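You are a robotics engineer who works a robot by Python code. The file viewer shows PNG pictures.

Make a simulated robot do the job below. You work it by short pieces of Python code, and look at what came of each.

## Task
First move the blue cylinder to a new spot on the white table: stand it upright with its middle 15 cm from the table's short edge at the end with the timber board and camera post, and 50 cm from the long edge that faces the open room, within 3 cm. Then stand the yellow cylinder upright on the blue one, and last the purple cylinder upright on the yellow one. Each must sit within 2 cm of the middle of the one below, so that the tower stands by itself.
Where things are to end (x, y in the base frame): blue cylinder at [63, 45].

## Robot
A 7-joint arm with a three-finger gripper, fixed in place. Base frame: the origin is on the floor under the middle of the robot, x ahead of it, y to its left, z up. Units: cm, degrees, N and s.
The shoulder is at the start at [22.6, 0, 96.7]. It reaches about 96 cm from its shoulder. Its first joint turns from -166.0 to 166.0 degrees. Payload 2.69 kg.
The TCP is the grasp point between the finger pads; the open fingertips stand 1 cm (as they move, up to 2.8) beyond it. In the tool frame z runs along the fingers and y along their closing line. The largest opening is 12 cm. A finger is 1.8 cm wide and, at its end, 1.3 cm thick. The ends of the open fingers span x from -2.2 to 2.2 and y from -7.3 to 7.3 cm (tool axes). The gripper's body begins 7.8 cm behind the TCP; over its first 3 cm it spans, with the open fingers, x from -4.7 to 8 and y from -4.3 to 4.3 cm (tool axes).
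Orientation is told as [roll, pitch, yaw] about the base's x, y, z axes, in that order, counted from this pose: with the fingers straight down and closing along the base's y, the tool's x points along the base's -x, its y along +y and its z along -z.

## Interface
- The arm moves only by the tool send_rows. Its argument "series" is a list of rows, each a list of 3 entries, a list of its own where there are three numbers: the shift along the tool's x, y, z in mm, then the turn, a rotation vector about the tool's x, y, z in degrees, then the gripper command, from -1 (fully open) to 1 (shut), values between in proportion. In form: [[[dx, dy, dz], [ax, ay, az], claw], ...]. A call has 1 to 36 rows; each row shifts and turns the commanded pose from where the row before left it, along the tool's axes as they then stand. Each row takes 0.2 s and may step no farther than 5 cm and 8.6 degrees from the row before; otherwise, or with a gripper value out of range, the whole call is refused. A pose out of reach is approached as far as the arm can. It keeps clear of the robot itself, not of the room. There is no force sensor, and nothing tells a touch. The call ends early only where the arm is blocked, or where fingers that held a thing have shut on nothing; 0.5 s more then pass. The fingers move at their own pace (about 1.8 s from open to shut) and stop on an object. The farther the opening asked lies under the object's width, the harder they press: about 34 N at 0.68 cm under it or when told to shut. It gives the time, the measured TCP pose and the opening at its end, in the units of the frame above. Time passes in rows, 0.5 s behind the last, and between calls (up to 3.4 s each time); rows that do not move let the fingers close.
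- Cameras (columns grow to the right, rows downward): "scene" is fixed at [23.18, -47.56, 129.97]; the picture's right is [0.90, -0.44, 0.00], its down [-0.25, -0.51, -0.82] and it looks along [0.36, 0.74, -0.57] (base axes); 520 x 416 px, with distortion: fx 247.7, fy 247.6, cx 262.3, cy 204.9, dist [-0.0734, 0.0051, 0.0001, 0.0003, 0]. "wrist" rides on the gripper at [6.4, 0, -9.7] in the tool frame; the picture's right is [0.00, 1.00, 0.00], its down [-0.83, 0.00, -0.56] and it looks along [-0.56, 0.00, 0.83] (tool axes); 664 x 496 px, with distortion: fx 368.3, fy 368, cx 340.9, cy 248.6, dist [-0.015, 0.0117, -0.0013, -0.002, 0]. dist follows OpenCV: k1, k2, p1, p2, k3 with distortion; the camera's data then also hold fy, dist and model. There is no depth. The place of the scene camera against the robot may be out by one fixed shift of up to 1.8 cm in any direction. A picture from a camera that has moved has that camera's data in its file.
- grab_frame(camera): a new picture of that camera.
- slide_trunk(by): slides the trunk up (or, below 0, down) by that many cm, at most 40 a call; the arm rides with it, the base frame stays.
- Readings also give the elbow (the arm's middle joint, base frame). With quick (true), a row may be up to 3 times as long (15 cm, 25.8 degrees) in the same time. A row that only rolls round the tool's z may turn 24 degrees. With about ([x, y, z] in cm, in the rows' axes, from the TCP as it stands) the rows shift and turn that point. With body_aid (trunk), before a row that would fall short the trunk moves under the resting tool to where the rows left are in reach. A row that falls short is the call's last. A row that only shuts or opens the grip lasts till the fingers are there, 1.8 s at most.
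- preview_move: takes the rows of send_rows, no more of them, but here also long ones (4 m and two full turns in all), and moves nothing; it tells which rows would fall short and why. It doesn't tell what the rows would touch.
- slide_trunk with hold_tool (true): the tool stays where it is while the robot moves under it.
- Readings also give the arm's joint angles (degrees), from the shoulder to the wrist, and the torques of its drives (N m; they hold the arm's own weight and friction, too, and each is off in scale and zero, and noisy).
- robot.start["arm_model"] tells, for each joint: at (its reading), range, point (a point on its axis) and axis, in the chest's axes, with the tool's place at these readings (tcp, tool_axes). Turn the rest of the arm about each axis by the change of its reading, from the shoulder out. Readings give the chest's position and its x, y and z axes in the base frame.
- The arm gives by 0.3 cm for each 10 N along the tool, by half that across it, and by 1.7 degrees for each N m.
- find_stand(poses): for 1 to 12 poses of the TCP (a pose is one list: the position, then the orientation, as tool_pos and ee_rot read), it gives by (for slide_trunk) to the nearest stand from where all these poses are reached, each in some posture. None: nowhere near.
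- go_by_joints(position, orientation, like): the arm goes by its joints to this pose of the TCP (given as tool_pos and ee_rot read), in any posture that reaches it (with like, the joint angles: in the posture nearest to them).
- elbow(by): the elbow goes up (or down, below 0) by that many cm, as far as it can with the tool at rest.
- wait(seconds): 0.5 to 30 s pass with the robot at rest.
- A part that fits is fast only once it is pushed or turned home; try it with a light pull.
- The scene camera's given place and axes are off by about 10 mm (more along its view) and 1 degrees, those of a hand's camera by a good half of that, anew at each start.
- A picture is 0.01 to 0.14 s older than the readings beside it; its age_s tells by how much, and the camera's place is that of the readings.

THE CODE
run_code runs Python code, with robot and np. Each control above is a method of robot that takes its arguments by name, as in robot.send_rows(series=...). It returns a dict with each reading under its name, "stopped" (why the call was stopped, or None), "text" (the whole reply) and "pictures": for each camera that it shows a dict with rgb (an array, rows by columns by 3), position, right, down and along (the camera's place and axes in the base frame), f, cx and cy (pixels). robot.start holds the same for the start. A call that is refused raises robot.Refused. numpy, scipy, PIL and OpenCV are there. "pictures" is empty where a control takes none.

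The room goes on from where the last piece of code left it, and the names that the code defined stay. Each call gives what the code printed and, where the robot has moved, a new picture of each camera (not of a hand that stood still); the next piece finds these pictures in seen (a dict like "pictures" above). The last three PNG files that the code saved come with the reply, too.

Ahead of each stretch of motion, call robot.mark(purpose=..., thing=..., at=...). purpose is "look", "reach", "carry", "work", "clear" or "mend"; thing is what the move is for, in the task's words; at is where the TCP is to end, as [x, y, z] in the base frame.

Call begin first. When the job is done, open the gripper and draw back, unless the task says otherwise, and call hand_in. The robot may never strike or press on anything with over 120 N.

Request:
begin()

```text
The code runs in /workdir/runs/start0.
clock: 0.0
tool_pos: [57.35, 2.16, 103.41]
ee_rot: [0.0, 0.1, -0.1]
width: 11.99
joint angles: [-63.6, 107.9, 52.2, 112.0, -123.8, -115.2, -62.3]
joint torques: [0.77, 12.81, -7.66, -4.01, 0.03, -0.06, 0.05]
elbow: [40.15, 28.82, 109.66]
trunk travel left (down, up): [-54.4, 6.9]
chest position: [12.49, -0.02, 96.56]
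chest axes: [[1.0, -0.0002, 0.0], [0.0002, 1.0, 0.0], [0.0, 0.0, 1.0]]
at 0 s; pictures: scene, wrist
```

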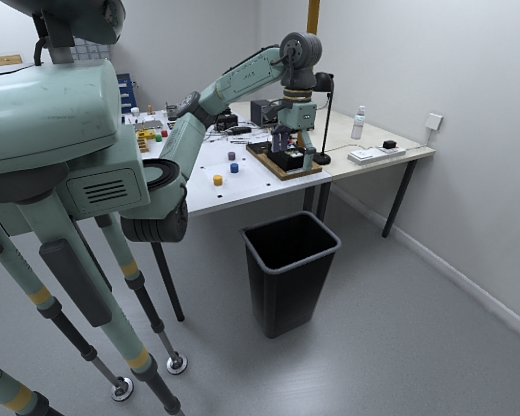

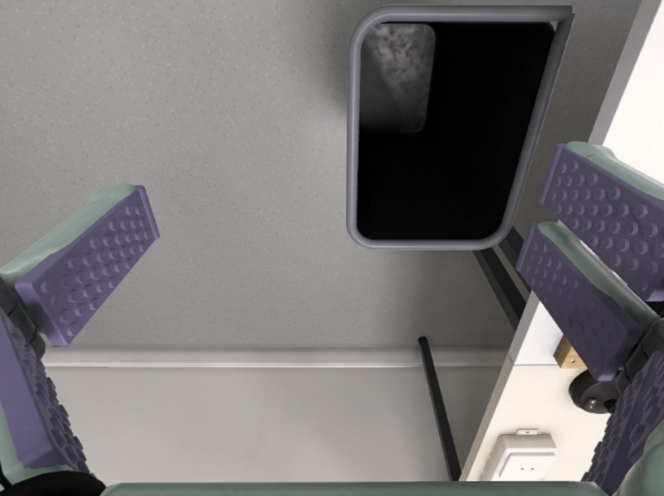

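```python
import cv2, json
from PIL import Image
s=robot.start
print({k:(v if k!='pictures' else None) for k,v in s.items()})
for c,p in s['pictures'].items():
    print(c,{k:v for k,v in p.items() if k!='rgb'})
im=s['pictures']['scene']['rgb']
Image.fromarray(im).resize((1560,1248),Image.LANCZOS).save('s.png')
Image.fromarray(im[90:230,160:360]).resize((1600,1120),Image.BICUBIC).save('s2.png')
```

```text
{'stopped': None, 'text': 'clock: 0.0\ntool_pos: [57.35, 2.16, 103.41]\nee_rot: [0.0, 0.1, -0.1]\nwidth: 11.99\njoint angles: [-63.6, 107.9, 52.2, 112.0, -123.8, -115.2, -62.3]\njoint torques: [0.77, 12.81, -7.66, -4.01, 0.03, -0.06, 0.05]\nelbow: [40.15, 28.82, 109.66]\ntrunk travel left (down, up): [-54.4, 6.9]\nchest position: [12.49, -0.02, 96.56]\nchest axes: [[1.0, -0.0002, 0.0], [0.0002, 1.0, 0.0], [0.0, 0.0, 1.0]]', 'clock': 0.0, 'tool_pos': [57.35, 2.16, 103.41], 'ee_rot': [0.0, 0.1, -0.1], 'width': 11.99, 'joint angles': [-63.6, 107.9, 52.2, 112.0, -123.8, -115.2, -62.3], 'joint torques': [0.77, 12.81, -7.66, -4.01, 0.03, -0.06, 0.05], 'elbow': [40.15, 28.82, 109.66], 'trunk travel left (down, up)': [-54.4, 6.9], 'chest position': [12.49, -0.02, 96.56], 'chest axes': [[1.0, -0.0002, 0.0], [0.0002, 1.0, 0.0], [0.0, 0.0, 1.0]], 'pictures': None, 'arm_model': {'at': [-63.57, 107.93, 52.19, 111.97, -123.82, -115.17, -62.33], 'range': [[-164.0, 164.0], [-66.0, 124.0], [-147.0, 147.0], [2.0, 147.0], [-164.0, 164.0], [-115.0, 115.0], [-172.0, 172.0]], 'point': [[10.0, 0.0, 10.0], [10.0, 0.0, 0.0], [14.57, 9.2, 3.32], [27.45, 28.84, 13.14], [34.49, 21.7, 19.82], [44.76, 2.08, 30.24], [44.77, 2.07, 23.24]], 'axis': [[0.0, 0.0, -1.0], [0.8955, -0.4451, 0.0], [0.4235, 0.852, 0.3078], [0.6572, -0.0551, -0.7517], [0.4197, -0.8016, 0.4257], [-0.8859, -0.4639, -0.0001], [0.0004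, -0.0004, -1.0]], 'slides': [False, False, False, False, False, False, False], 'tcp': [44.77, 2.07, 6.7], 'tool_axes': [[-1.0, 0.0005, -0.0004], [0.0005, 1.0, -0.0004], [0.0004, -0.0004, -1.0]]}}
scene {'position': array([ 23.18, -47.56, 129.97]), 'right': array([ 0.8996, -0.4368,  0.    ]), 'down': array([-0.2499, -0.5147, -0.8202]), 'along': array([ 0.3582,  0.7378, -0.5721]), 'f': 247.7, 'cx': 262.3, 'cy': 204.9, 'fy': 247.6, 'dist': array([-0.0734,  0.0051,  0.0001,  0.0003,  0.    ]), 'model': 'radial', 'age_s': 0.1}
wrist {'position': array([ 50.99,   1.91, 113.03]), 'right': array([-0.0044,  1.    , -0.0019]), 'down': array([0.8319, 0.0048, 0.5549]), 'along': array([ 5.549e-01,  8.000e-04, -8.319e-01]), 'f': 368.3, 'cx': 340.9, 'cy': 248.6, 'fy': 368.0, 'dist': array([-0.015 ,  0.0117, -0.0013, -0.002 ,  0.    ]), 'model': 'radial', 'age_s': 0.022}
at 0 s; pictures: s.png, s2.png
```

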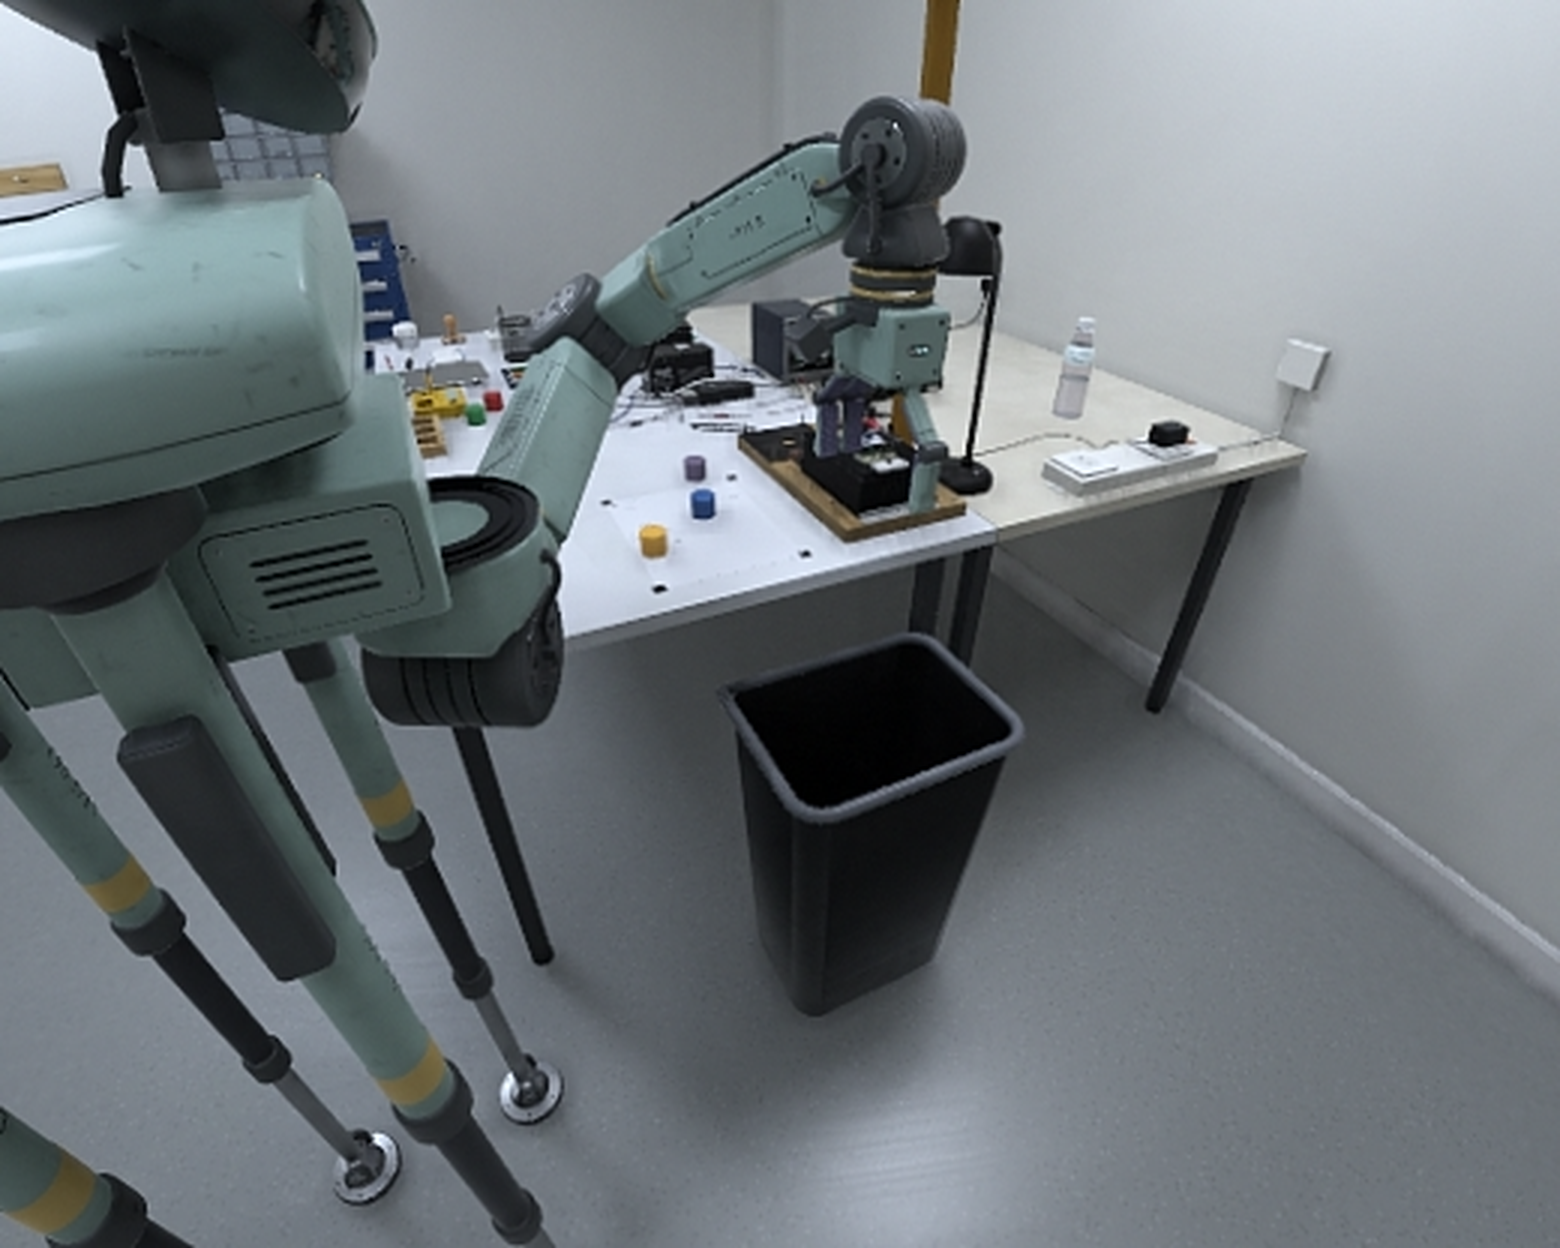

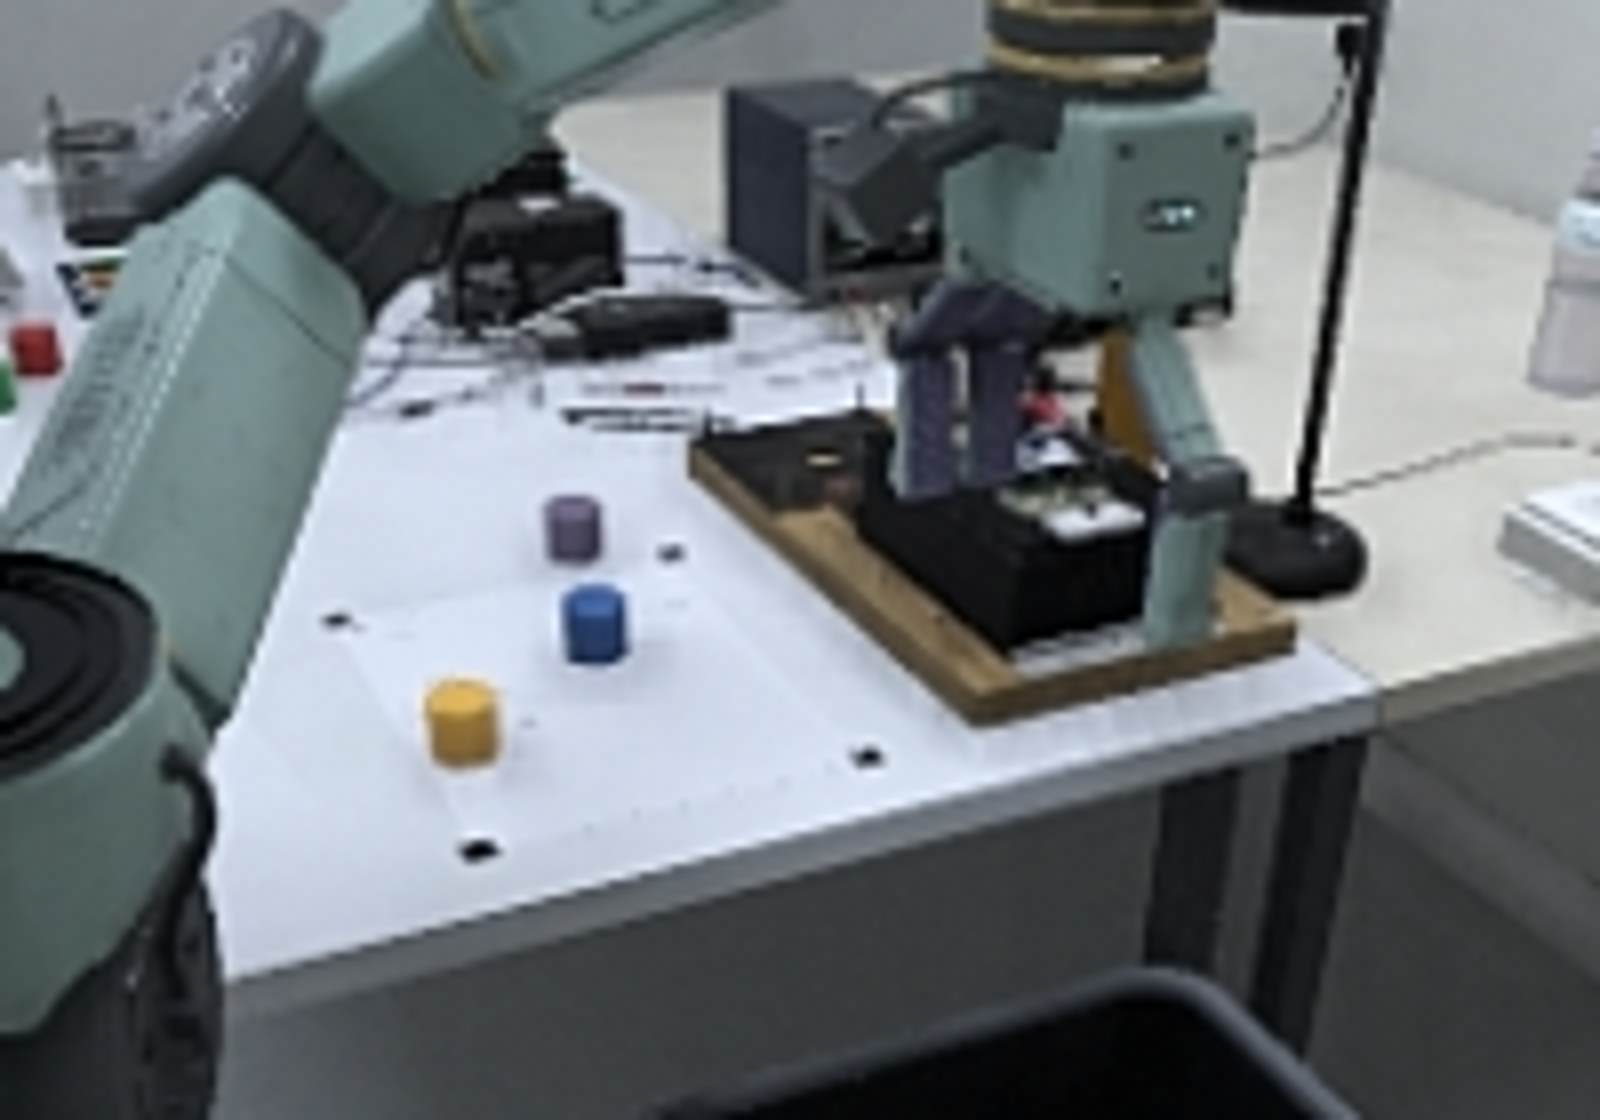

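```python
from scipy.spatial.transform import Rotation as Rot
def K(p): return np.array([[p['f'],0,p['cx']],[0,p.get('fy',p['f']),p['cy']],[0,0,1.]])
def axes(p): return np.array([p['right'],p['down'],p['along']]).T
def ray(p,u,v):
    x=cv2.undistortPoints(np.array([[[u,v]]],float),K(p),np.array(p['dist']))[0,0]
    d=axes(p)@np.array([x[0],x[1],1]); return np.array(p['position'],float),d/np.linalg.norm(d)
def onz(p,u,v,z):
    o,d=ray(p,u,v); return o+d*(z-o[2])/d[2]
def proj(p,P):
    P=np.atleast_2d(np.array(P,float))
    c=(P-p['position'])@axes(p)
    return cv2.projectPoints(c,np.zeros(3),np.zeros(3),K(p),np.array(p['dist']))[0][:,0]
def tri(rs):
    A=np.zeros((3,3));b=np.zeros(3)
    for o,d in rs:
        M=np.eye(3)-np.outer(d,d);A+=M;b+=M@o
    X=np.linalg.solve(A,b)
    return X,[np.linalg.norm(np.cross(X-o,d)) for o,d in rs]
S0=s['pictures']['scene'];W0=s['pictures']['wrist']
np.set_printoptions(precision=2,suppress=True)
print(tri([ray(S0,332,175.5),ray(W0,514,364)]))
f=lambda x,y:(160+(x+.5)/8-.5,90+(y+.5)/8-.5)
for z in (72,74,76,78):
    print(z)
    for n,q in dict(blue=(595,648),yel=(462,750),pur=(573,548),corner=(1380,688),edge=(230,982),board=(978,728),board2=(690,475),board3=(1295,650)).items():
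        print(' ',n,onz(S0,*f(*q),z))
    print(' w',onz(W0,514,364,z),onz(W0,660,8,z),onz(W0,605,140,z))
    print(' goal',proj(S0,[63,45,z]))
Image.fromarray(W0['rgb'][250:496,420:664]).resize((976,984),Image.BICUBIC).save('w.png')
```

```text
(array([94.92, 27.65, 77.34]), [np.float64(0.21953405860774755), np.float64(0.21953405860772388)])
72
  blue [59.84 61.21 72.  ]
  yel [48.22 52.35 72.  ]
  pur [63.87 76.45 72.  ]
  corner [101.79  34.99  72.  ]
  edge [30.96 35.36 72.  ]
  board [76.71 41.39 72.  ]
  board2 [76.47 85.2  72.  ]
  board3 [100.14  41.47  72.  ]
 w [101.9   31.61  72.  ] [51.22 31.71 72.  ] [63.54 31.63 72.  ]
 goal [[252.44 183.42]]
74
  blue [58.57 57.46 74.  ]
  yel [47.36 48.91 74.  ]
  pur [62.46 72.17 74.  ]
  corner [99.07 32.14 74.  ]
  edge [30.69 32.5  74.  ]
  board [74.86 38.32 74.  ]
  board2 [74.63 80.62 74.  ]
  board3 [97.48 38.39 74.  ]
 w [99.42 30.17 74.  ] [51.21 30.26 74.  ] [62.93 30.18 74.  ]
 goal [[252.35 179.67]]
76
  blue [57.31 53.71 76.  ]
  yel [46.49 45.46 76.  ]
  pur [61.06 67.9  76.  ]
  corner [96.36 29.3  76.  ]
  edge [30.42 29.64 76.  ]
  board [73.01 35.25 76.  ]
  board2 [72.79 76.04 76.  ]
  board3 [94.83 35.32 76.  ]
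 w [96.93 28.72 76.  ] [51.2  28.81 76.  ] [62.32 28.73 76.  ]
 goal [[252.25 175.85]]
78
  blue [56.04 49.95 78.  ]
  yel [45.63 42.01 78.  ]
  pur [59.66 63.62 78.  ]
  corner [93.65 26.45 78.  ]
  edge [30.15 26.78 78.  ]
  board [71.17 32.18 78.  ]
  board2 [70.95 71.46 78.  ]
  board3 [92.17 32.25 78.  ]
 w [94.45 27.27 78.  ] [51.19 27.35 78.  ] [61.7  27.28 78.  ]
 goal [[252.15 171.95]]
at 0 s; pictures: w.png
```

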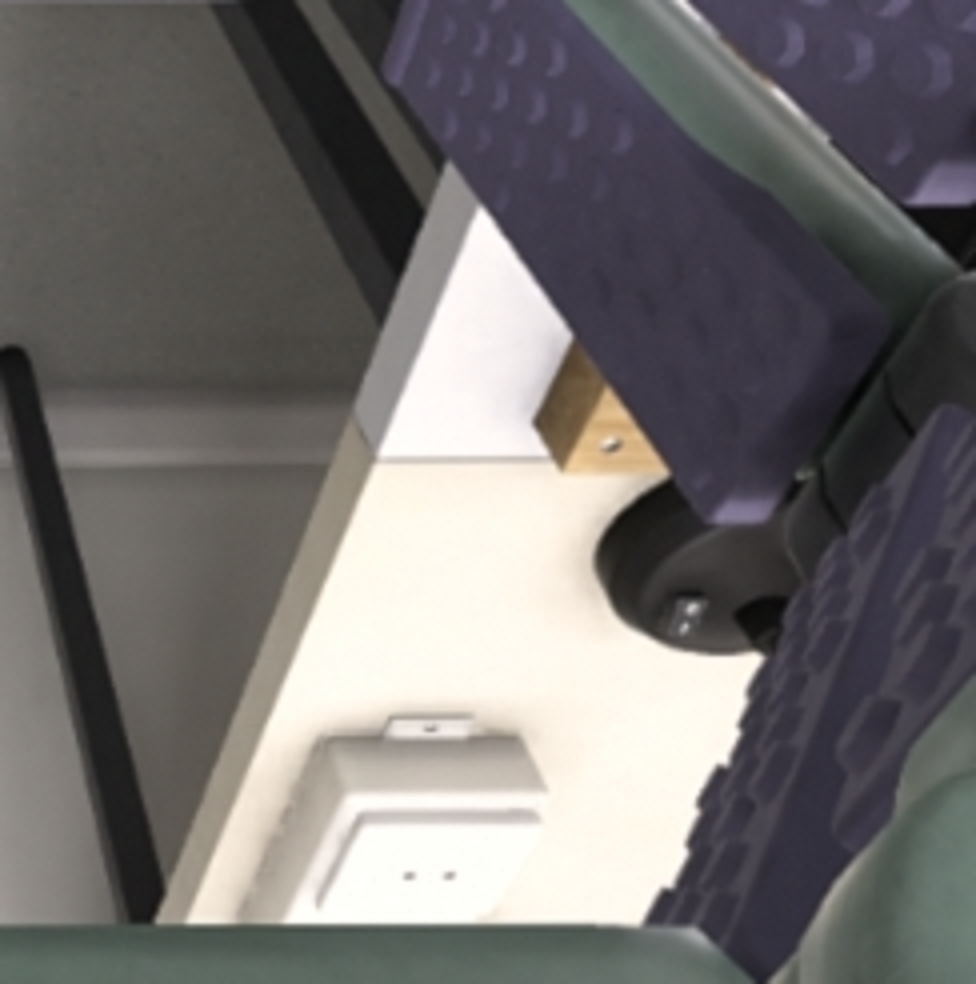

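```python
from scipy.spatial.transform import Slerp
from scipy.interpolate import BSpline
R0=np.diag([-1.,1,-1])
def Rof(e): return Rot.from_euler('xyz',e,degrees=True).as_matrix()@R0
def claw(w): return float(np.clip(1-w/6,-1,1))
st=dict(p=np.array(s['tool_pos']),R=Rof(s['ee_rot']),c=-1.,r=s)
def plan(ctrl,e=None,c=None,vmax=4.0,wmax=7.0,nmin=3):
    """smooth Bezier path through control points, eased; turn and grip change on the way"""
    P=np.array([st['p']]+[np.array(q,float) for q in ctrl]);k=min(len(P)-1,3) 
    n=len(P);t=np.r_[[0]*k,np.linspace(0,1,n-k+1),[1]*k]
    C=BSpline(t,P,k)(np.linspace(0,1,600));L=np.r_[0,np.cumsum(np.linalg.norm(np.diff(C,axis=0),axis=1))]
    R1=st['R'] if e is None else Rof(e);c=st['c'] if c is None else c
    ang=np.degrees(Rot.from_matrix(st['R'].T@R1).magnitude())
    N=int(max(nmin,np.ceil(1.5*L[-1]/vmax),np.ceil(1.5*ang/wmax)))
    sl=Slerp([0,1],Rot.from_matrix([st['R'],R1]))
    rows=[];p=st['p'];R=st['R'];pts=[]
    for i in range(1,N+1):
        u=i/N;u=3*u*u-2*u**3
        q=np.array([np.interp(u*L[-1],L,C[:,j]) for j in range(3)]);Rq=sl(min(u,1)).as_matrix()
        rows.append([(R.T@(q-p)*10).tolist(),Rot.from_matrix(R.T@Rq).as_rotvec(degrees=True).tolist(),float(c)])
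        p,R=q,Rq;pts.append(q)
    return rows,np.array(pts),R1
def show(r): print(r['text'],'\nstopped:',r['stopped'])
def run(rows,**kw):
    r=robot.send_rows(series=rows,**kw)
    p,R=st['p'].copy(),st['R'].copy()
    for d,a,c in rows:
        p=p+R@np.array(d)/10;R=R@Rot.from_rotvec(a,degrees=True).as_matrix()
    st.update(p=p,R=R,c=rows[-1][2],r=r);show(r);print('commanded',p)
    return r
rows,pts,_=plan([[56,28,101],[54,46,91]],[0,0,50],claw(9))
print(len(rows));print(robot.preview_move(series=rows)['text'])
for yaw in (30,50,70):
    print(yaw,robot.find_stand(poses=[[58,55.5,78,0,0,yaw],[47,47,78,0,0,yaw],[62,70,78,0,0,yaw],[62,70,90,0,0,yaw],[63,45,78,0,0,yaw],[63,45,98,0,0,yaw]])['text'])
```

```text
18
every row is in reach
30 by: None
50 by: None
70 by: None
at 0 s; pictures: scene, wrist
```

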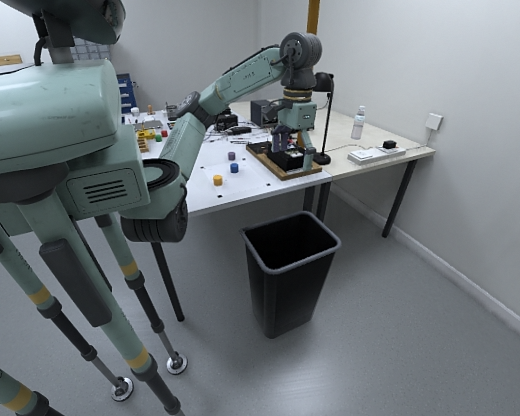

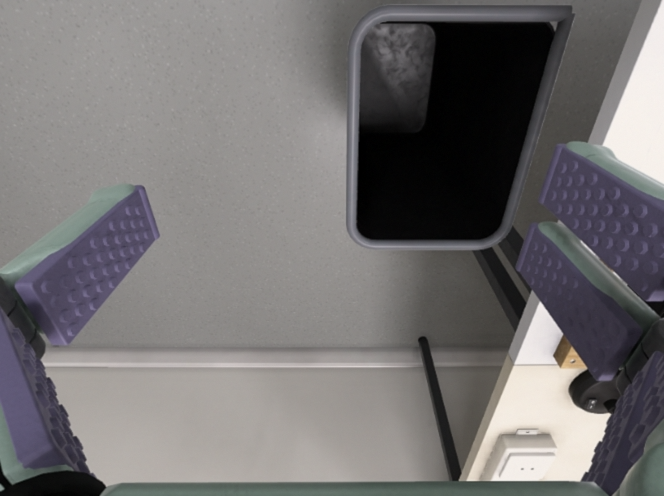

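```python
for q in ([58,55.5,78,0,0,50],[58,55.5,88,0,0,50],[47,47,78,0,0,50],[63,45,78,0,0,50],[63,45,95,0,0,50],[62,70,78,0,0,60],[62,70,78,0,-20,60],[62,70,78,0,-25,60],[62,70,78,0,-30,60],[62,70,86,0,-30,60],[63,45,86,0,-30,50]):
    print(q,robot.find_stand(poses=[q])['text'],Rof(q[3:])[:,2])
```

```text
[58, 55.5, 78, 0, 0, 50] by: 0.0 [ 0.  0. -1.]
[58, 55.5, 88, 0, 0, 50] by: 0.0 [ 0.  0. -1.]
[47, 47, 78, 0, 0, 50] by: 0.0 [ 0.  0. -1.]
[63, 45, 78, 0, 0, 50] by: 0.0 [ 0.  0. -1.]
[63, 45, 95, 0, 0, 50] by: 0.0 [ 0.  0. -1.]
[62, 70, 78, 0, 0, 60] by: None [ 0.  0. -1.]
[62, 70, 78, 0, -20, 60] by: None [ 0.17  0.3  -0.94]
[62, 70, 78, 0, -25, 60] by: None [ 0.21  0.37 -0.91]
[62, 70, 78, 0, -30, 60] by: 0.0 [ 0.25  0.43 -0.87]
[62, 70, 86, 0, -30, 60] by: None [ 0.25  0.43 -0.87]
[63, 45, 86, 0, -30, 50] by: 0.0 [ 0.32  0.38 -0.87]
at 0 s; pictures: scene, wrist
```

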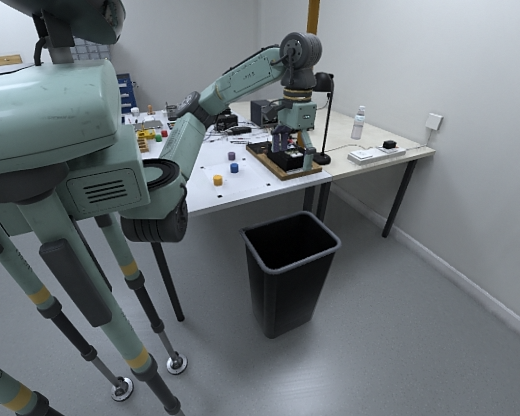

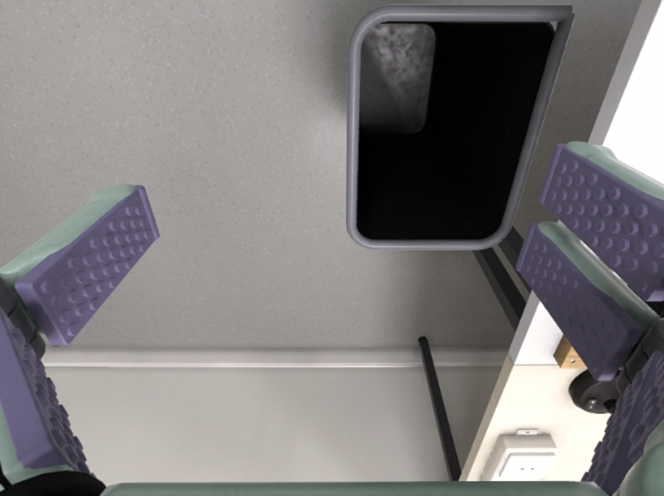

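```python
robot.mark(purpose='reach',thing='blue cylinder',at=[58,55.5,78.5])
rows,pts,_=plan([[54,28,101],[55,48,90]],[0,0,50],claw(9))
r=run(rows)
```

```text
clock: 4.2
tool_pos: [54.89, 47.83, 89.83]
ee_rot: [-0.2, -0.1, 49.7]
width: 9.0
joint angles: [-96.5, 103.3, 80.6, 78.3, -101.5, -101.6, -33.9]
joint torques: [0.76, 19.23, -9.8, -1.33, 0.16, 0.07, 0.0]
elbow: [21.91, 34.97, 105.73]
joints allow a turn about the tool's z of: [200.0, -140.0]
trunk travel left (down, up): [-54.4, 6.9]
chest position: [12.48, -0.02, 96.57]
chest axes: [[1.0, 0.0, 0.0001], [0.0, 1.0, 0.0], [-0.0001, 0.0, 1.0]] 
stopped: None
commanded [55. 48. 90.]
at 4 s; pictures: scene, wrist
```

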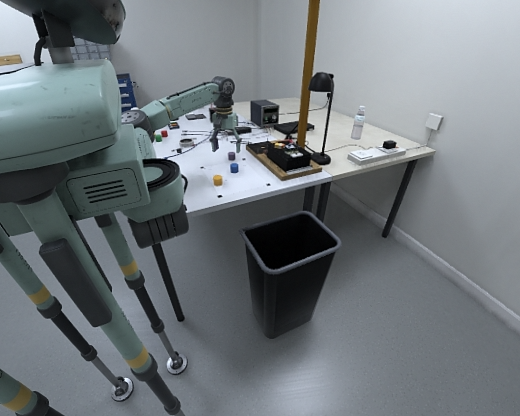

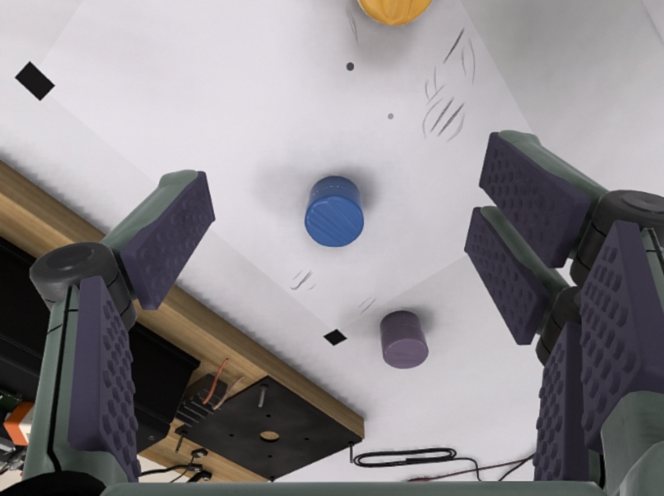

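```python
W1=seen['wrist'];S1=seen['scene']
print({k:v for k,v in W1.items() if k!='rgb'})
print('mark1',tri([ray(S0,*f(867,756)),ray(W1,34.5,80.5)]))
print('mark2',tri([ray(S0,*f(670,552)),ray(W1,335,337)]))
print('bluetop',tri([ray(S0,*f(595,600)),ray(W1,334,221)]))
print('purtop',tri([ray(S0,*f(573,507)),ray(W1,405.5,353)]))
for z in (74,75,76): print(z,onz(W1,334,221,z+4),onz(W1,405.5,353,z+4),onz(W1,34.5,80.5,z),onz(W1,335,337,z))
Image.fromarray(W1['rgb'][160:390,270:460]).resize((950,1150),Image.BICUBIC).save('w.png')
Image.fromarray(S1['rgb'][60:220,140:340]).resize((1400,1120),Image.BICUBIC).save('s2.png')
```

```text
{'position': array([50.8 , 43.05, 99.62]), 'right': array([-0.77,  0.64, -0.  ]), 'down': array([0.53, 0.64, 0.55]), 'along': array([ 0.36,  0.42, -0.83]), 'f': 368.3, 'cx': 340.9, 'cy': 248.6, 'fy': 368.0, 'dist': array([-0.01,  0.01, -0.  , -0.  ,  0.  ]), 'model': 'radial', 'age_s': 0.043}
mark1 (array([66.19, 34.64, 76.62]), [np.float64(0.49006617412213505), np.float64(0.49006617412213765)])
mark2 (array([65.28, 60.01, 78.44]), [np.float64(0.5510290546965015), np.float64(0.5510290546964747)])
bluetop (array([57.31, 50.99, 80.61]), [np.float64(0.7142862743994546), np.float64(0.7142862743994408)])
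purtop (array([60.01, 61.98, 81.67]), [np.float64(0.713735215102318), np.float64(0.7137352151023322)])
74 [59.06 52.03 78.  ] [62.86 66.06 78.  ] [68.62 33.54 74.  ] [69.14 63.83 74.  ]
75 [58.68 51.62 79.  ] [62.3 65.  79. ] [67.92 33.91 75.  ] [68.42 63.02 75.  ]
76 [58.3 51.2 80. ] [61.74 63.93 80.  ] [67.23 34.28 76.  ] [67.71 62.21 76.  ]
at 4 s; pictures: w.png, s2.png
```

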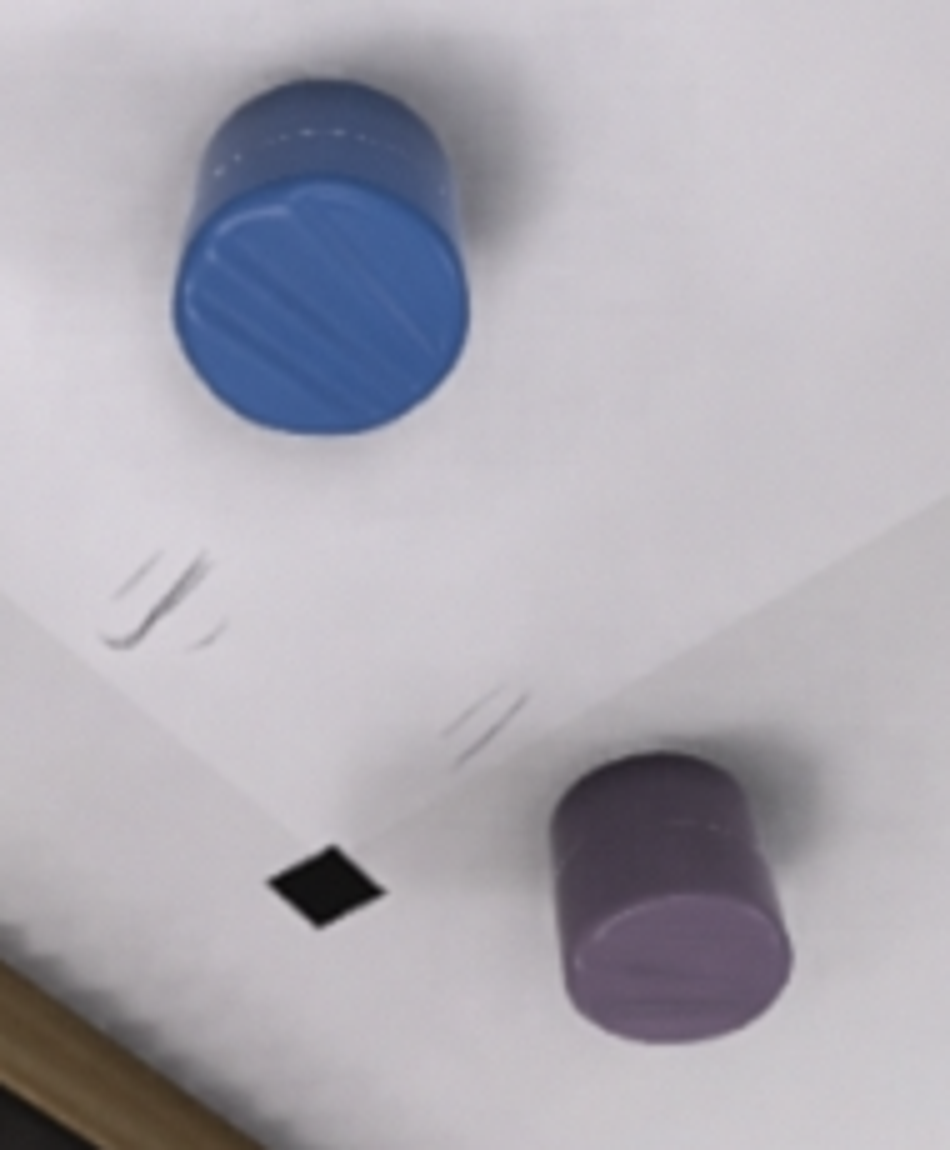

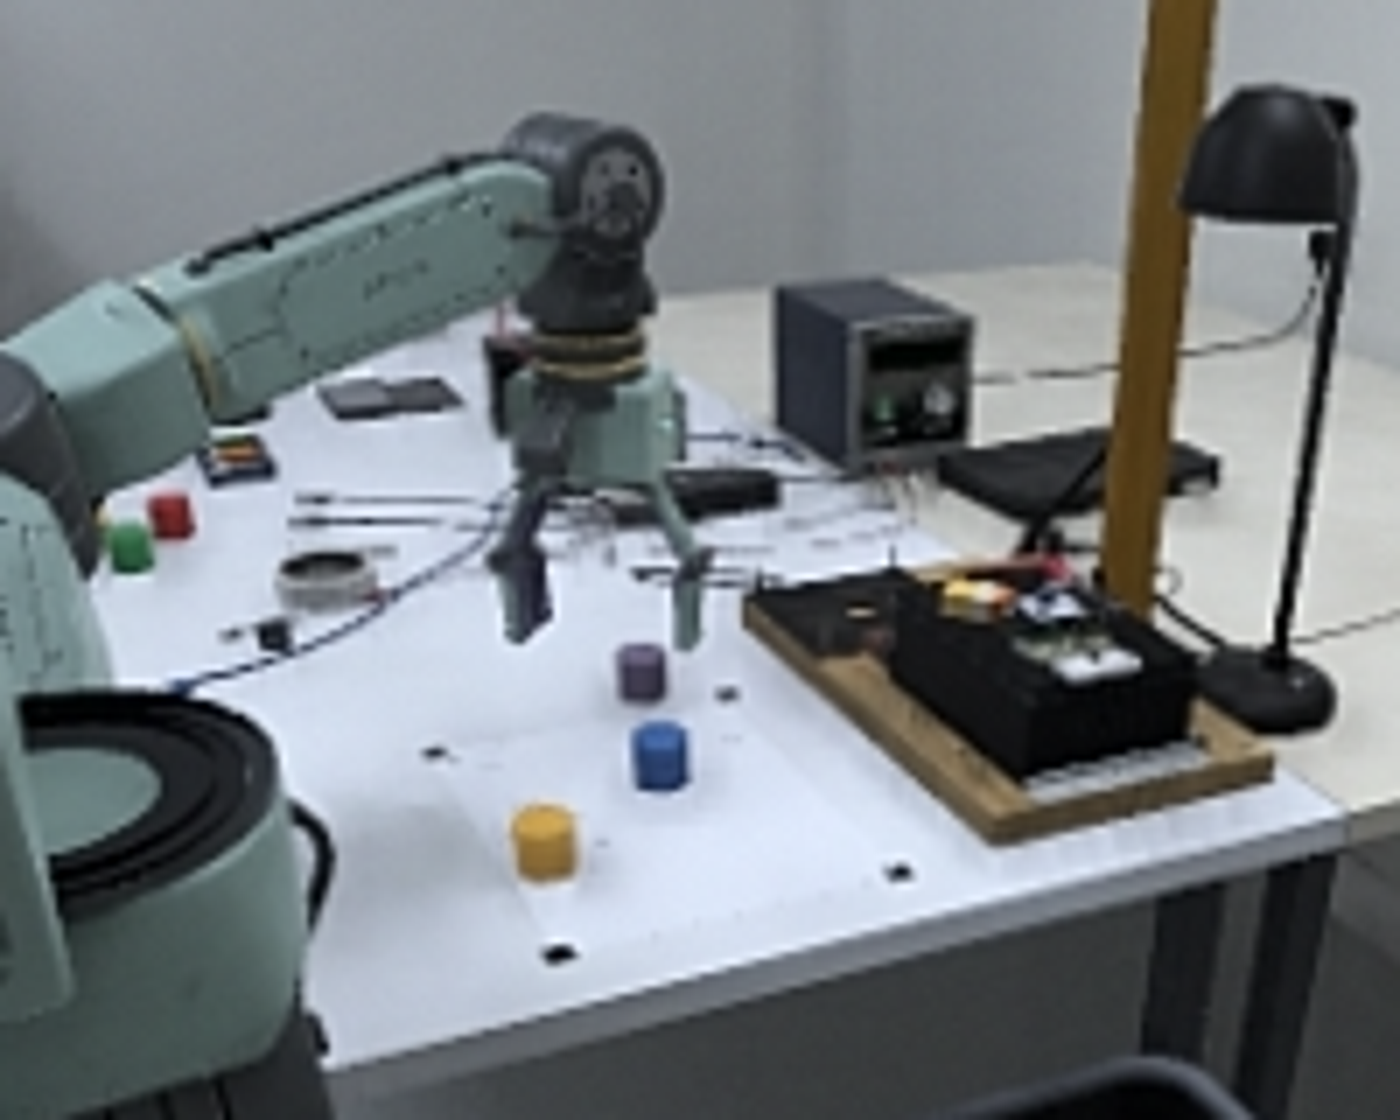

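```python
robot.mark(purpose='reach',thing='blue cylinder',at=[58.4,51.3,78.5])
rows,pts,_=plan([[57.8,50.7,88],[58.4,51.3,84.5]],vmax=3)
r=run(rows)
```

```text
clock: 5.4
tool_pos: [58.45, 51.24, 84.55]
ee_rot: [-0.2, 0.0, 49.7]
width: 9.0
joint angles: [-89.7, 99.3, 85.4, 68.3, -97.2, -97.7, -29.3]
joint torques: [0.46, 21.19, -9.43, -1.0, 0.15, 0.05, 0.0]
elbow: [26.35, 35.52, 103.04]
joints allow a turn about the tool's z of: [200.0, -140.0]
trunk travel left (down, up): [-54.4, 6.9]
chest position: [12.49, -0.02, 96.61]
chest axes: [[1.0, 0.0, 0.0], [0.0, 1.0, 0.0], [0.0, 0.0, 1.0]] 
stopped: None
commanded [58.4 51.3 84.5]
at 5 s; pictures: scene, wrist
```

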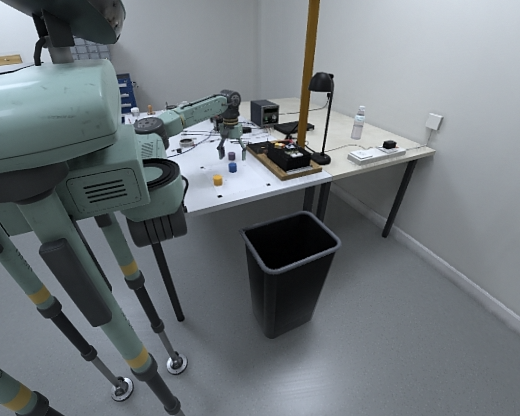

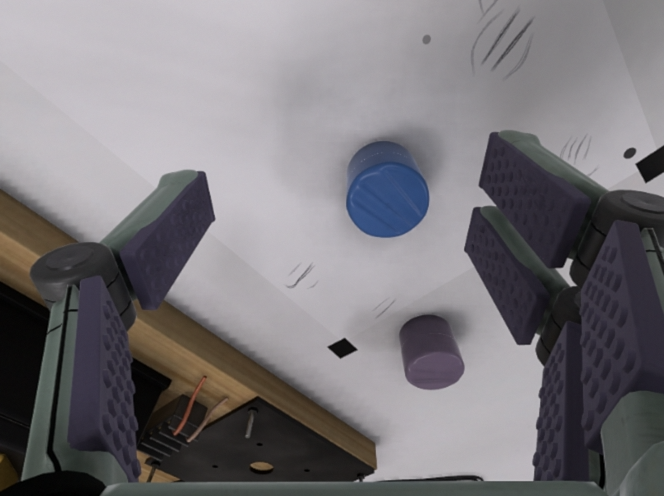

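```python
W2=seen['wrist'];S2=seen['scene']
print('mark2',tri([ray(W2,342.5,348),ray(W1,335,337)]))
print('dot',tri([ray(W2,426.5,39.5),ray(W1,390.5,116)]))
print('purtop',tri([ray(W2,434,370),ray(W1,405.5,353)]))
print('bluetop',tri([ray(W2,387,200),ray(W1,334,221)]))
W2b=robot.grab_frame(camera='wrist')['pictures']['wrist']
S2b=robot.grab_frame(camera='scene')['pictures']['scene']
Image.fromarray(np.hstack([x['rgb'][130:205,200:260] for x in (S0,S1,S2,S2b)])).resize((240*7,75*7),Image.BICUBIC).save('s2.png')
Image.fromarray(np.hstack([x['rgb'][120:400,310:480] for x in (W2,W2b)])).resize((340*4,280*4),Image.BICUBIC).save('w.png')
```

```text
mark2 (array([66.18, 60.55, 78.03]), [np.float64(0.06215343679038835), np.float64(0.06215343679039315)])
dot (array([52.25, 49.65, 75.5 ]), [np.float64(0.07967193762891477), np.float64(0.07967193762891377)])
purtop (array([61.99, 64.44, 79.51]), [np.float64(0.021179819716393766), np.float64(0.021179819716384683)])
bluetop (array([55.23, 48.22, 88.68]), [np.float64(0.5998993865183795), np.float64(0.5998993865183816)])
at 6 s; pictures: s2.png, w.png
```

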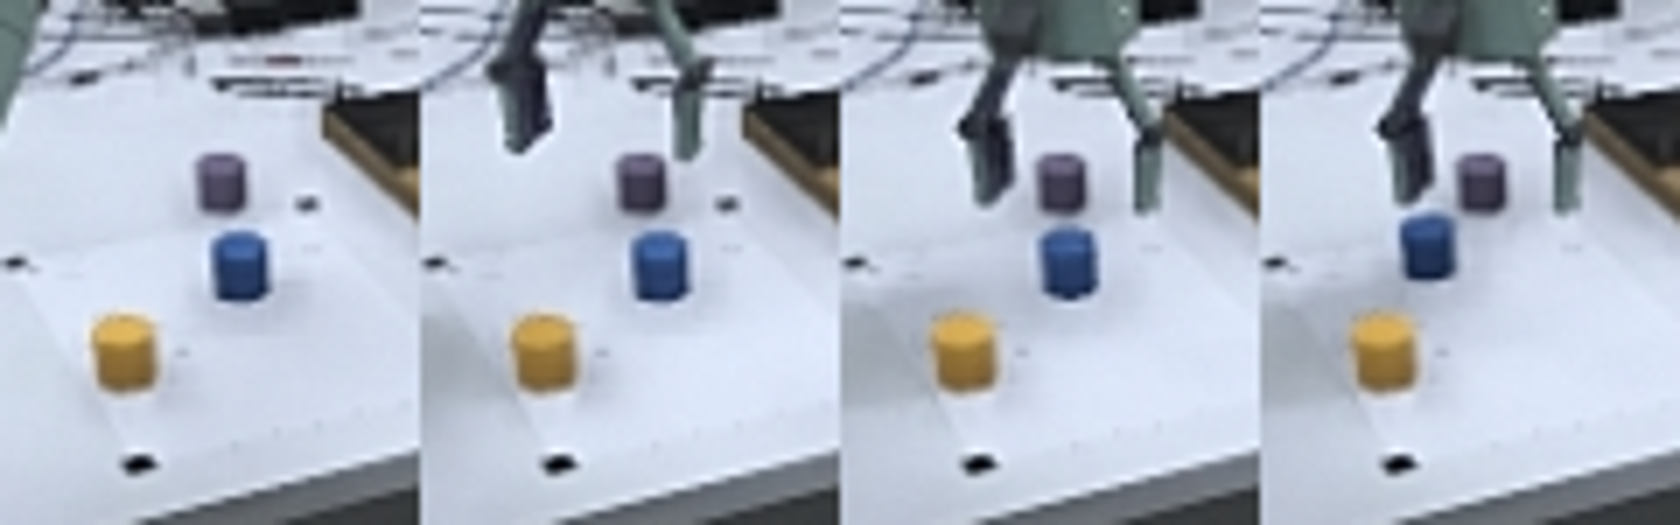

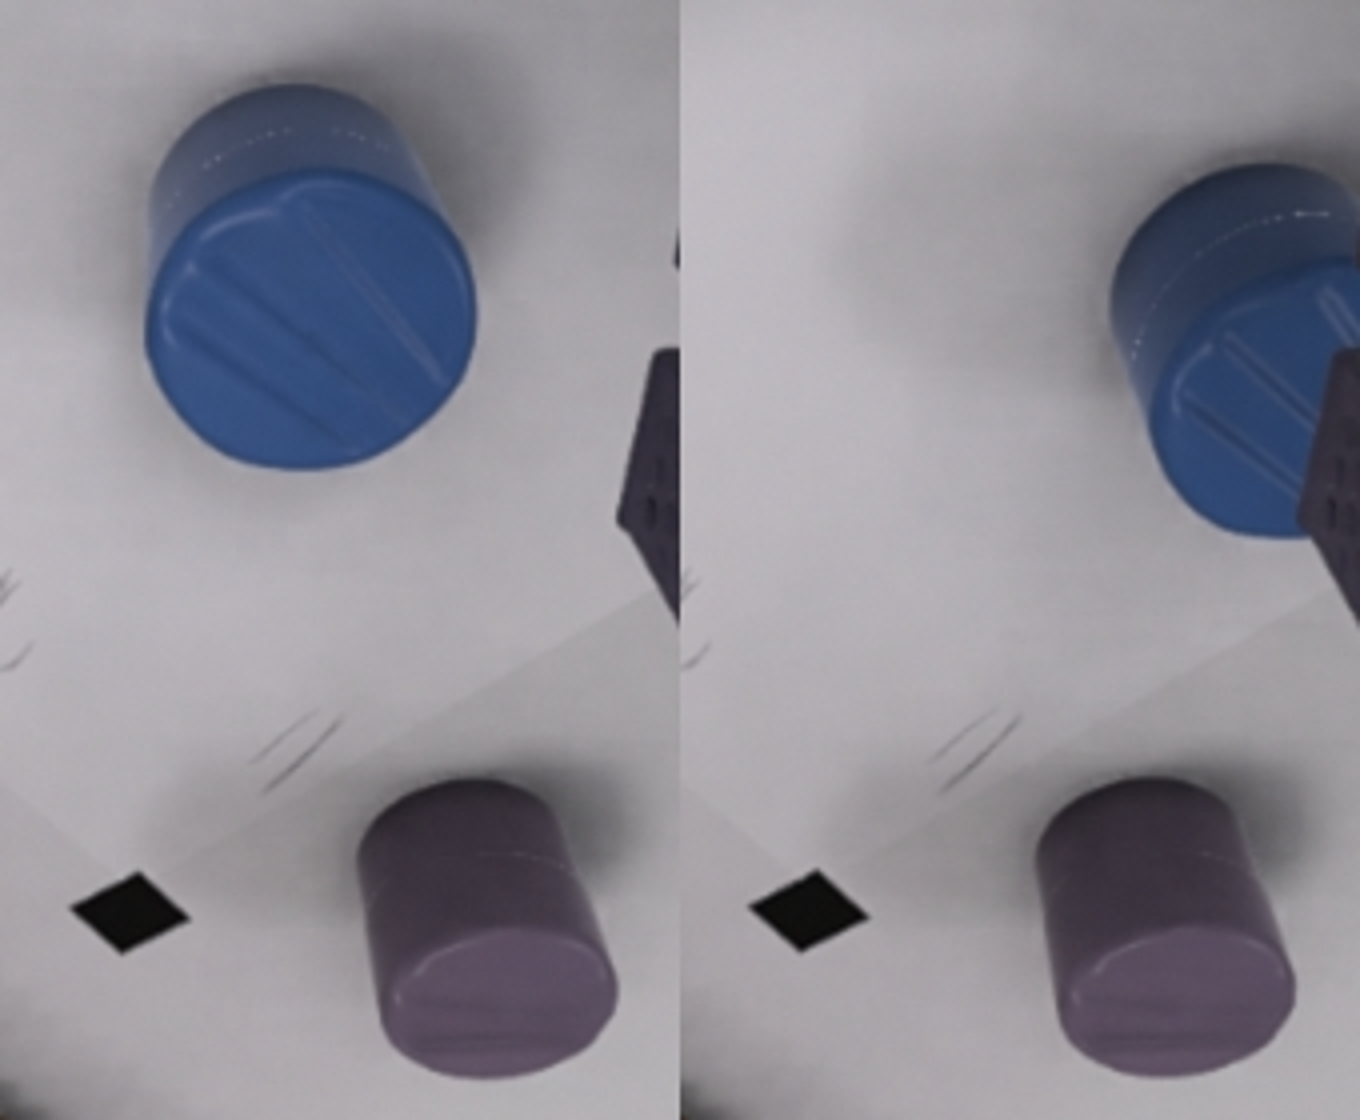

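```python
W2c=robot.grab_frame(camera='wrist')['pictures']['wrist']
g=robot.grab_frame(camera='scene');S2c=g['pictures']['scene'];print(g['text'])
Image.fromarray(np.hstack([x['rgb'][120:300,380:520] for x in (W2b,W2c)])).resize((280*5,180*5),Image.BICUBIC).save('w.png')
Image.fromarray(np.hstack([x['rgb'][130:205,200:260] for x in (S2b,S2c)])).resize((120*8,75*8),Image.BICUBIC).save('s2.png')
```

```text
taken
at 6 s; pictures: w.png, s2.png
```

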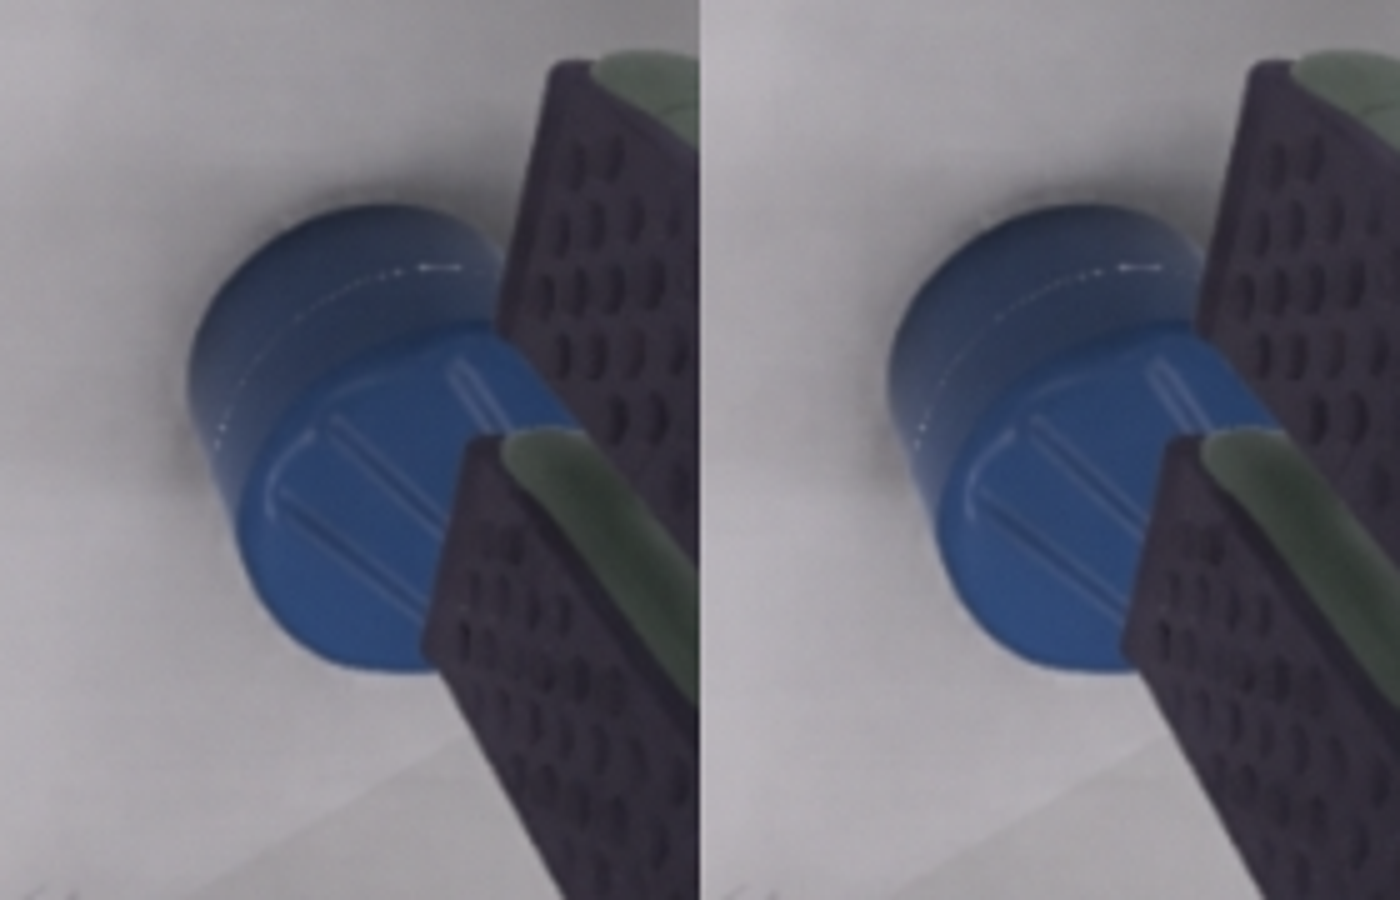

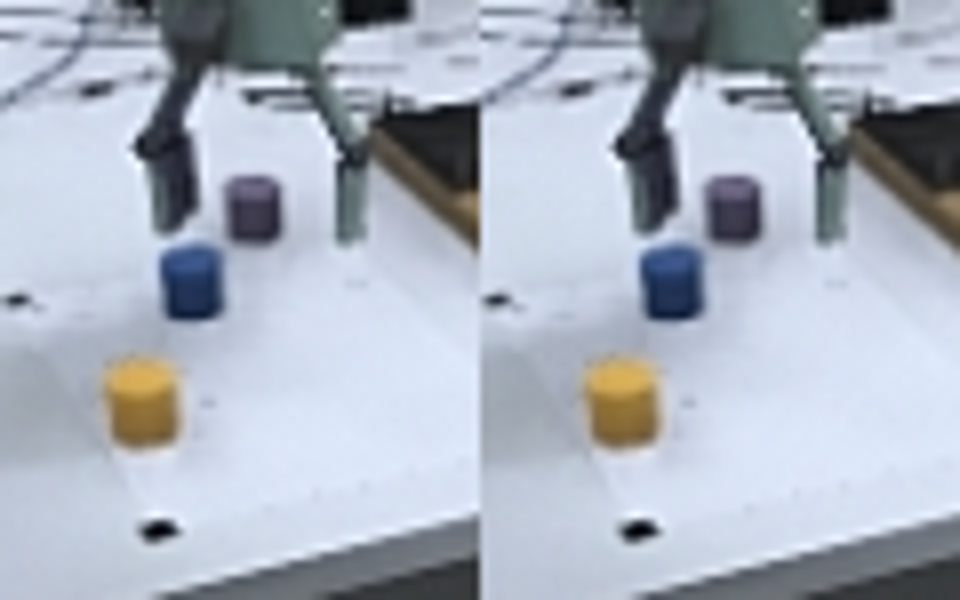

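```python
from scipy.optimize import least_squares
def dark(p,u,v,r):
    u=int(round(u));v=int(round(v))
    a=p['rgb'][v-r:v+r+1,u-r:u+r+1].astype(float).mean(2)
    w=np.clip((np.median(a)-a)/(np.median(a)-a.min())-.25,0,1)
    yy,xx=np.mgrid[v-r:v+r+1,u-r:u+r+1]
    return (w*xx).sum()/w.sum(),(w*yy).sum()/w.sum()
m1=[dark(W1,335,337,16),dark(W1,390.5,116,7)];m2=[dark(W2c,342.5,348,20),dark(W2c,426.5,39.5,9)]
print(m1,m2,W2['position'],W2c['position'],W2['along']*100,W2c['along']*100)
for z in (74,75,76,77):
    a=np.array([onz(W1,*q,z) for q in m1]);b=np.array([onz(W2c,*q,z) for q in m2])
    print(z,np.linalg.norm(a[0]-a[1]),np.linalg.norm(b[0]-b[1]),(a-b)[:,:2].ravel())
def cylpts(c,zb,r,h,n=90):
    t=np.linspace(0,2*np.pi,n,endpoint=False)
    return np.vstack([np.c_[c[0]+r*np.cos(t),c[1]+r*np.sin(t),np.full(n,z)] for z in (zb,zb+h)])
def sil(p,c,zb,r,h): return cv2.convexHull(proj(p,cylpts(c,zb,r,h)).astype(np.float32))
def mask(p,col):
    a=p['rgb'].astype(float);R_,G,B=[cv2.GaussianBlur(a[...,i],(0,0),.7) for i in range(3)]
    if col=='blue': return (B-R_>16)&(G>R_+2)
    if col=='yellow': return (R_-B>55)
    if col=='purple': return (R_>G*1.10)&(B>G*1.10)&(G<125)&(R_>0.88*B)
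def outline(p,col,seed):
    m=mask(p,col).astype(np.uint8);m=cv2.morphologyEx(m,cv2.MORPH_CLOSE,np.ones((3,3),np.uint8))
    n,l=cv2.connectedComponents(m);m=(l==l[seed[1],seed[0]]).astype(np.uint8)
    return max(cv2.findContours(m,cv2.RETR_EXTERNAL,cv2.CHAIN_APPROX_NONE)[0],key=len)[:,0].astype(float)
def res(p,o,c,zb,r,h):
    H=sil(p,c,zb,r,h);return np.array([cv2.pointPolygonTest(H,(float(u),float(v)),True)-.5 for u,v in o])
def fit(p,o,c0,zb,rh=None):
    if rh is None: F=lambda x:res(p,o,x[:2],zb,x[2],x[3]);x0=[*c0,2,4]
    else: F=lambda x:res(p,o,x,zb,*rh);x0=list(c0)
    q=least_squares(F,x0,diff_step=3e-4,loss='soft_l1',f_scale=.7)
    q=least_squares(F,q.x,diff_step=3e-4,loss='cauchy',f_scale=.7)
    return q.x,np.median(abs(q.fun))
for zb in (75,75.5,76):
    print(zb,'blue1',fit(W1,outline(W1,'blue',(334,221)),(58.5,51.5),zb))
    print('  pur1',fit(W1,outline(W1,'purple',(405,353)),(62,64.5),zb),'pur2',fit(W2c,outline(W2c,'purple',(434,370)),(62,64.5),zb))
    x,_=fit(W1,outline(W1,'blue',(334,221)),(58.5,51.5),zb)
    o=outline(W2c,'blue',(445,230));o=o[(o[:,0]<463)|(o[:,1]<170)]
    print('  blue2',fit(W2c,o,(55,55),zb,x[2:]))
```

```text
[(np.float64(334.6972807770983), np.float64(336.9483544268867)), (np.float64(390.2116060482223), np.float64(115.82607274213322))] [(np.float64(341.7696934438297), np.float64(347.41415477406025)), (np.float64(425.765490769512), np.float64(38.84097971120453))] [54.26 46.29 94.23] [54.25 46.29 94.23] [ 35.76  42.4  -83.21] [ 35.8   42.47 -83.15]
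74 21.74576412383829 22.06626278603584 [ 0.09 -0.22  0.32 -0.01]
75 20.896983322751698 20.975493493597092 [ 0.1  -0.16  0.15 -0.09]
76 20.048202521665115 19.884724201158345 [ 0.12 -0.09 -0.02 -0.18]
77 19.199421720578535 18.793954908719602 [ 0.14 -0.02 -0.19 -0.27]
75 blue1 (array([59.05, 52.03,  2.01,  3.25]), np.float64(0.30463120817620504))
  pur1 (array([62.74, 65.7 ,  1.78,  3.44]), np.float64(0.41304833743876423)) pur2 (array([62.6 , 65.85,  1.83,  3.48]), np.float64(0.38396435701328596))
  blue2 (array([55.25, 57.34]), np.float64(0.41602773271554766))
75.5 blue1 (array([58.89, 51.85,  1.97,  3.19]), np.float64(0.3046175069265253))
  pur1 (array([62.5 , 65.24,  1.75,  3.37]), np.float64(0.41178571177531587)) pur2 (array([62.39, 65.34,  1.78,  3.39]), np.float64(0.38395341149481665))
  blue2 (array([55.21, 57.06]), np.float64(0.47158251995671585))
76 blue1 (array([58.72, 51.66,  1.93,  3.12]), np.float64(0.30462340263121335))
  pur1 (array([62.26, 64.78,  1.71,  3.3 ]), np.float64(0.41239514198632776)) pur2 (array([62.17, 64.83,  1.73,  3.3 ]), np.float64(0.38399788530668105))
  blue2 (array([55.17, 56.78]), np.float64(0.5089771579199183))
at 6 s; pictures: none, as the robot has not moved
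```

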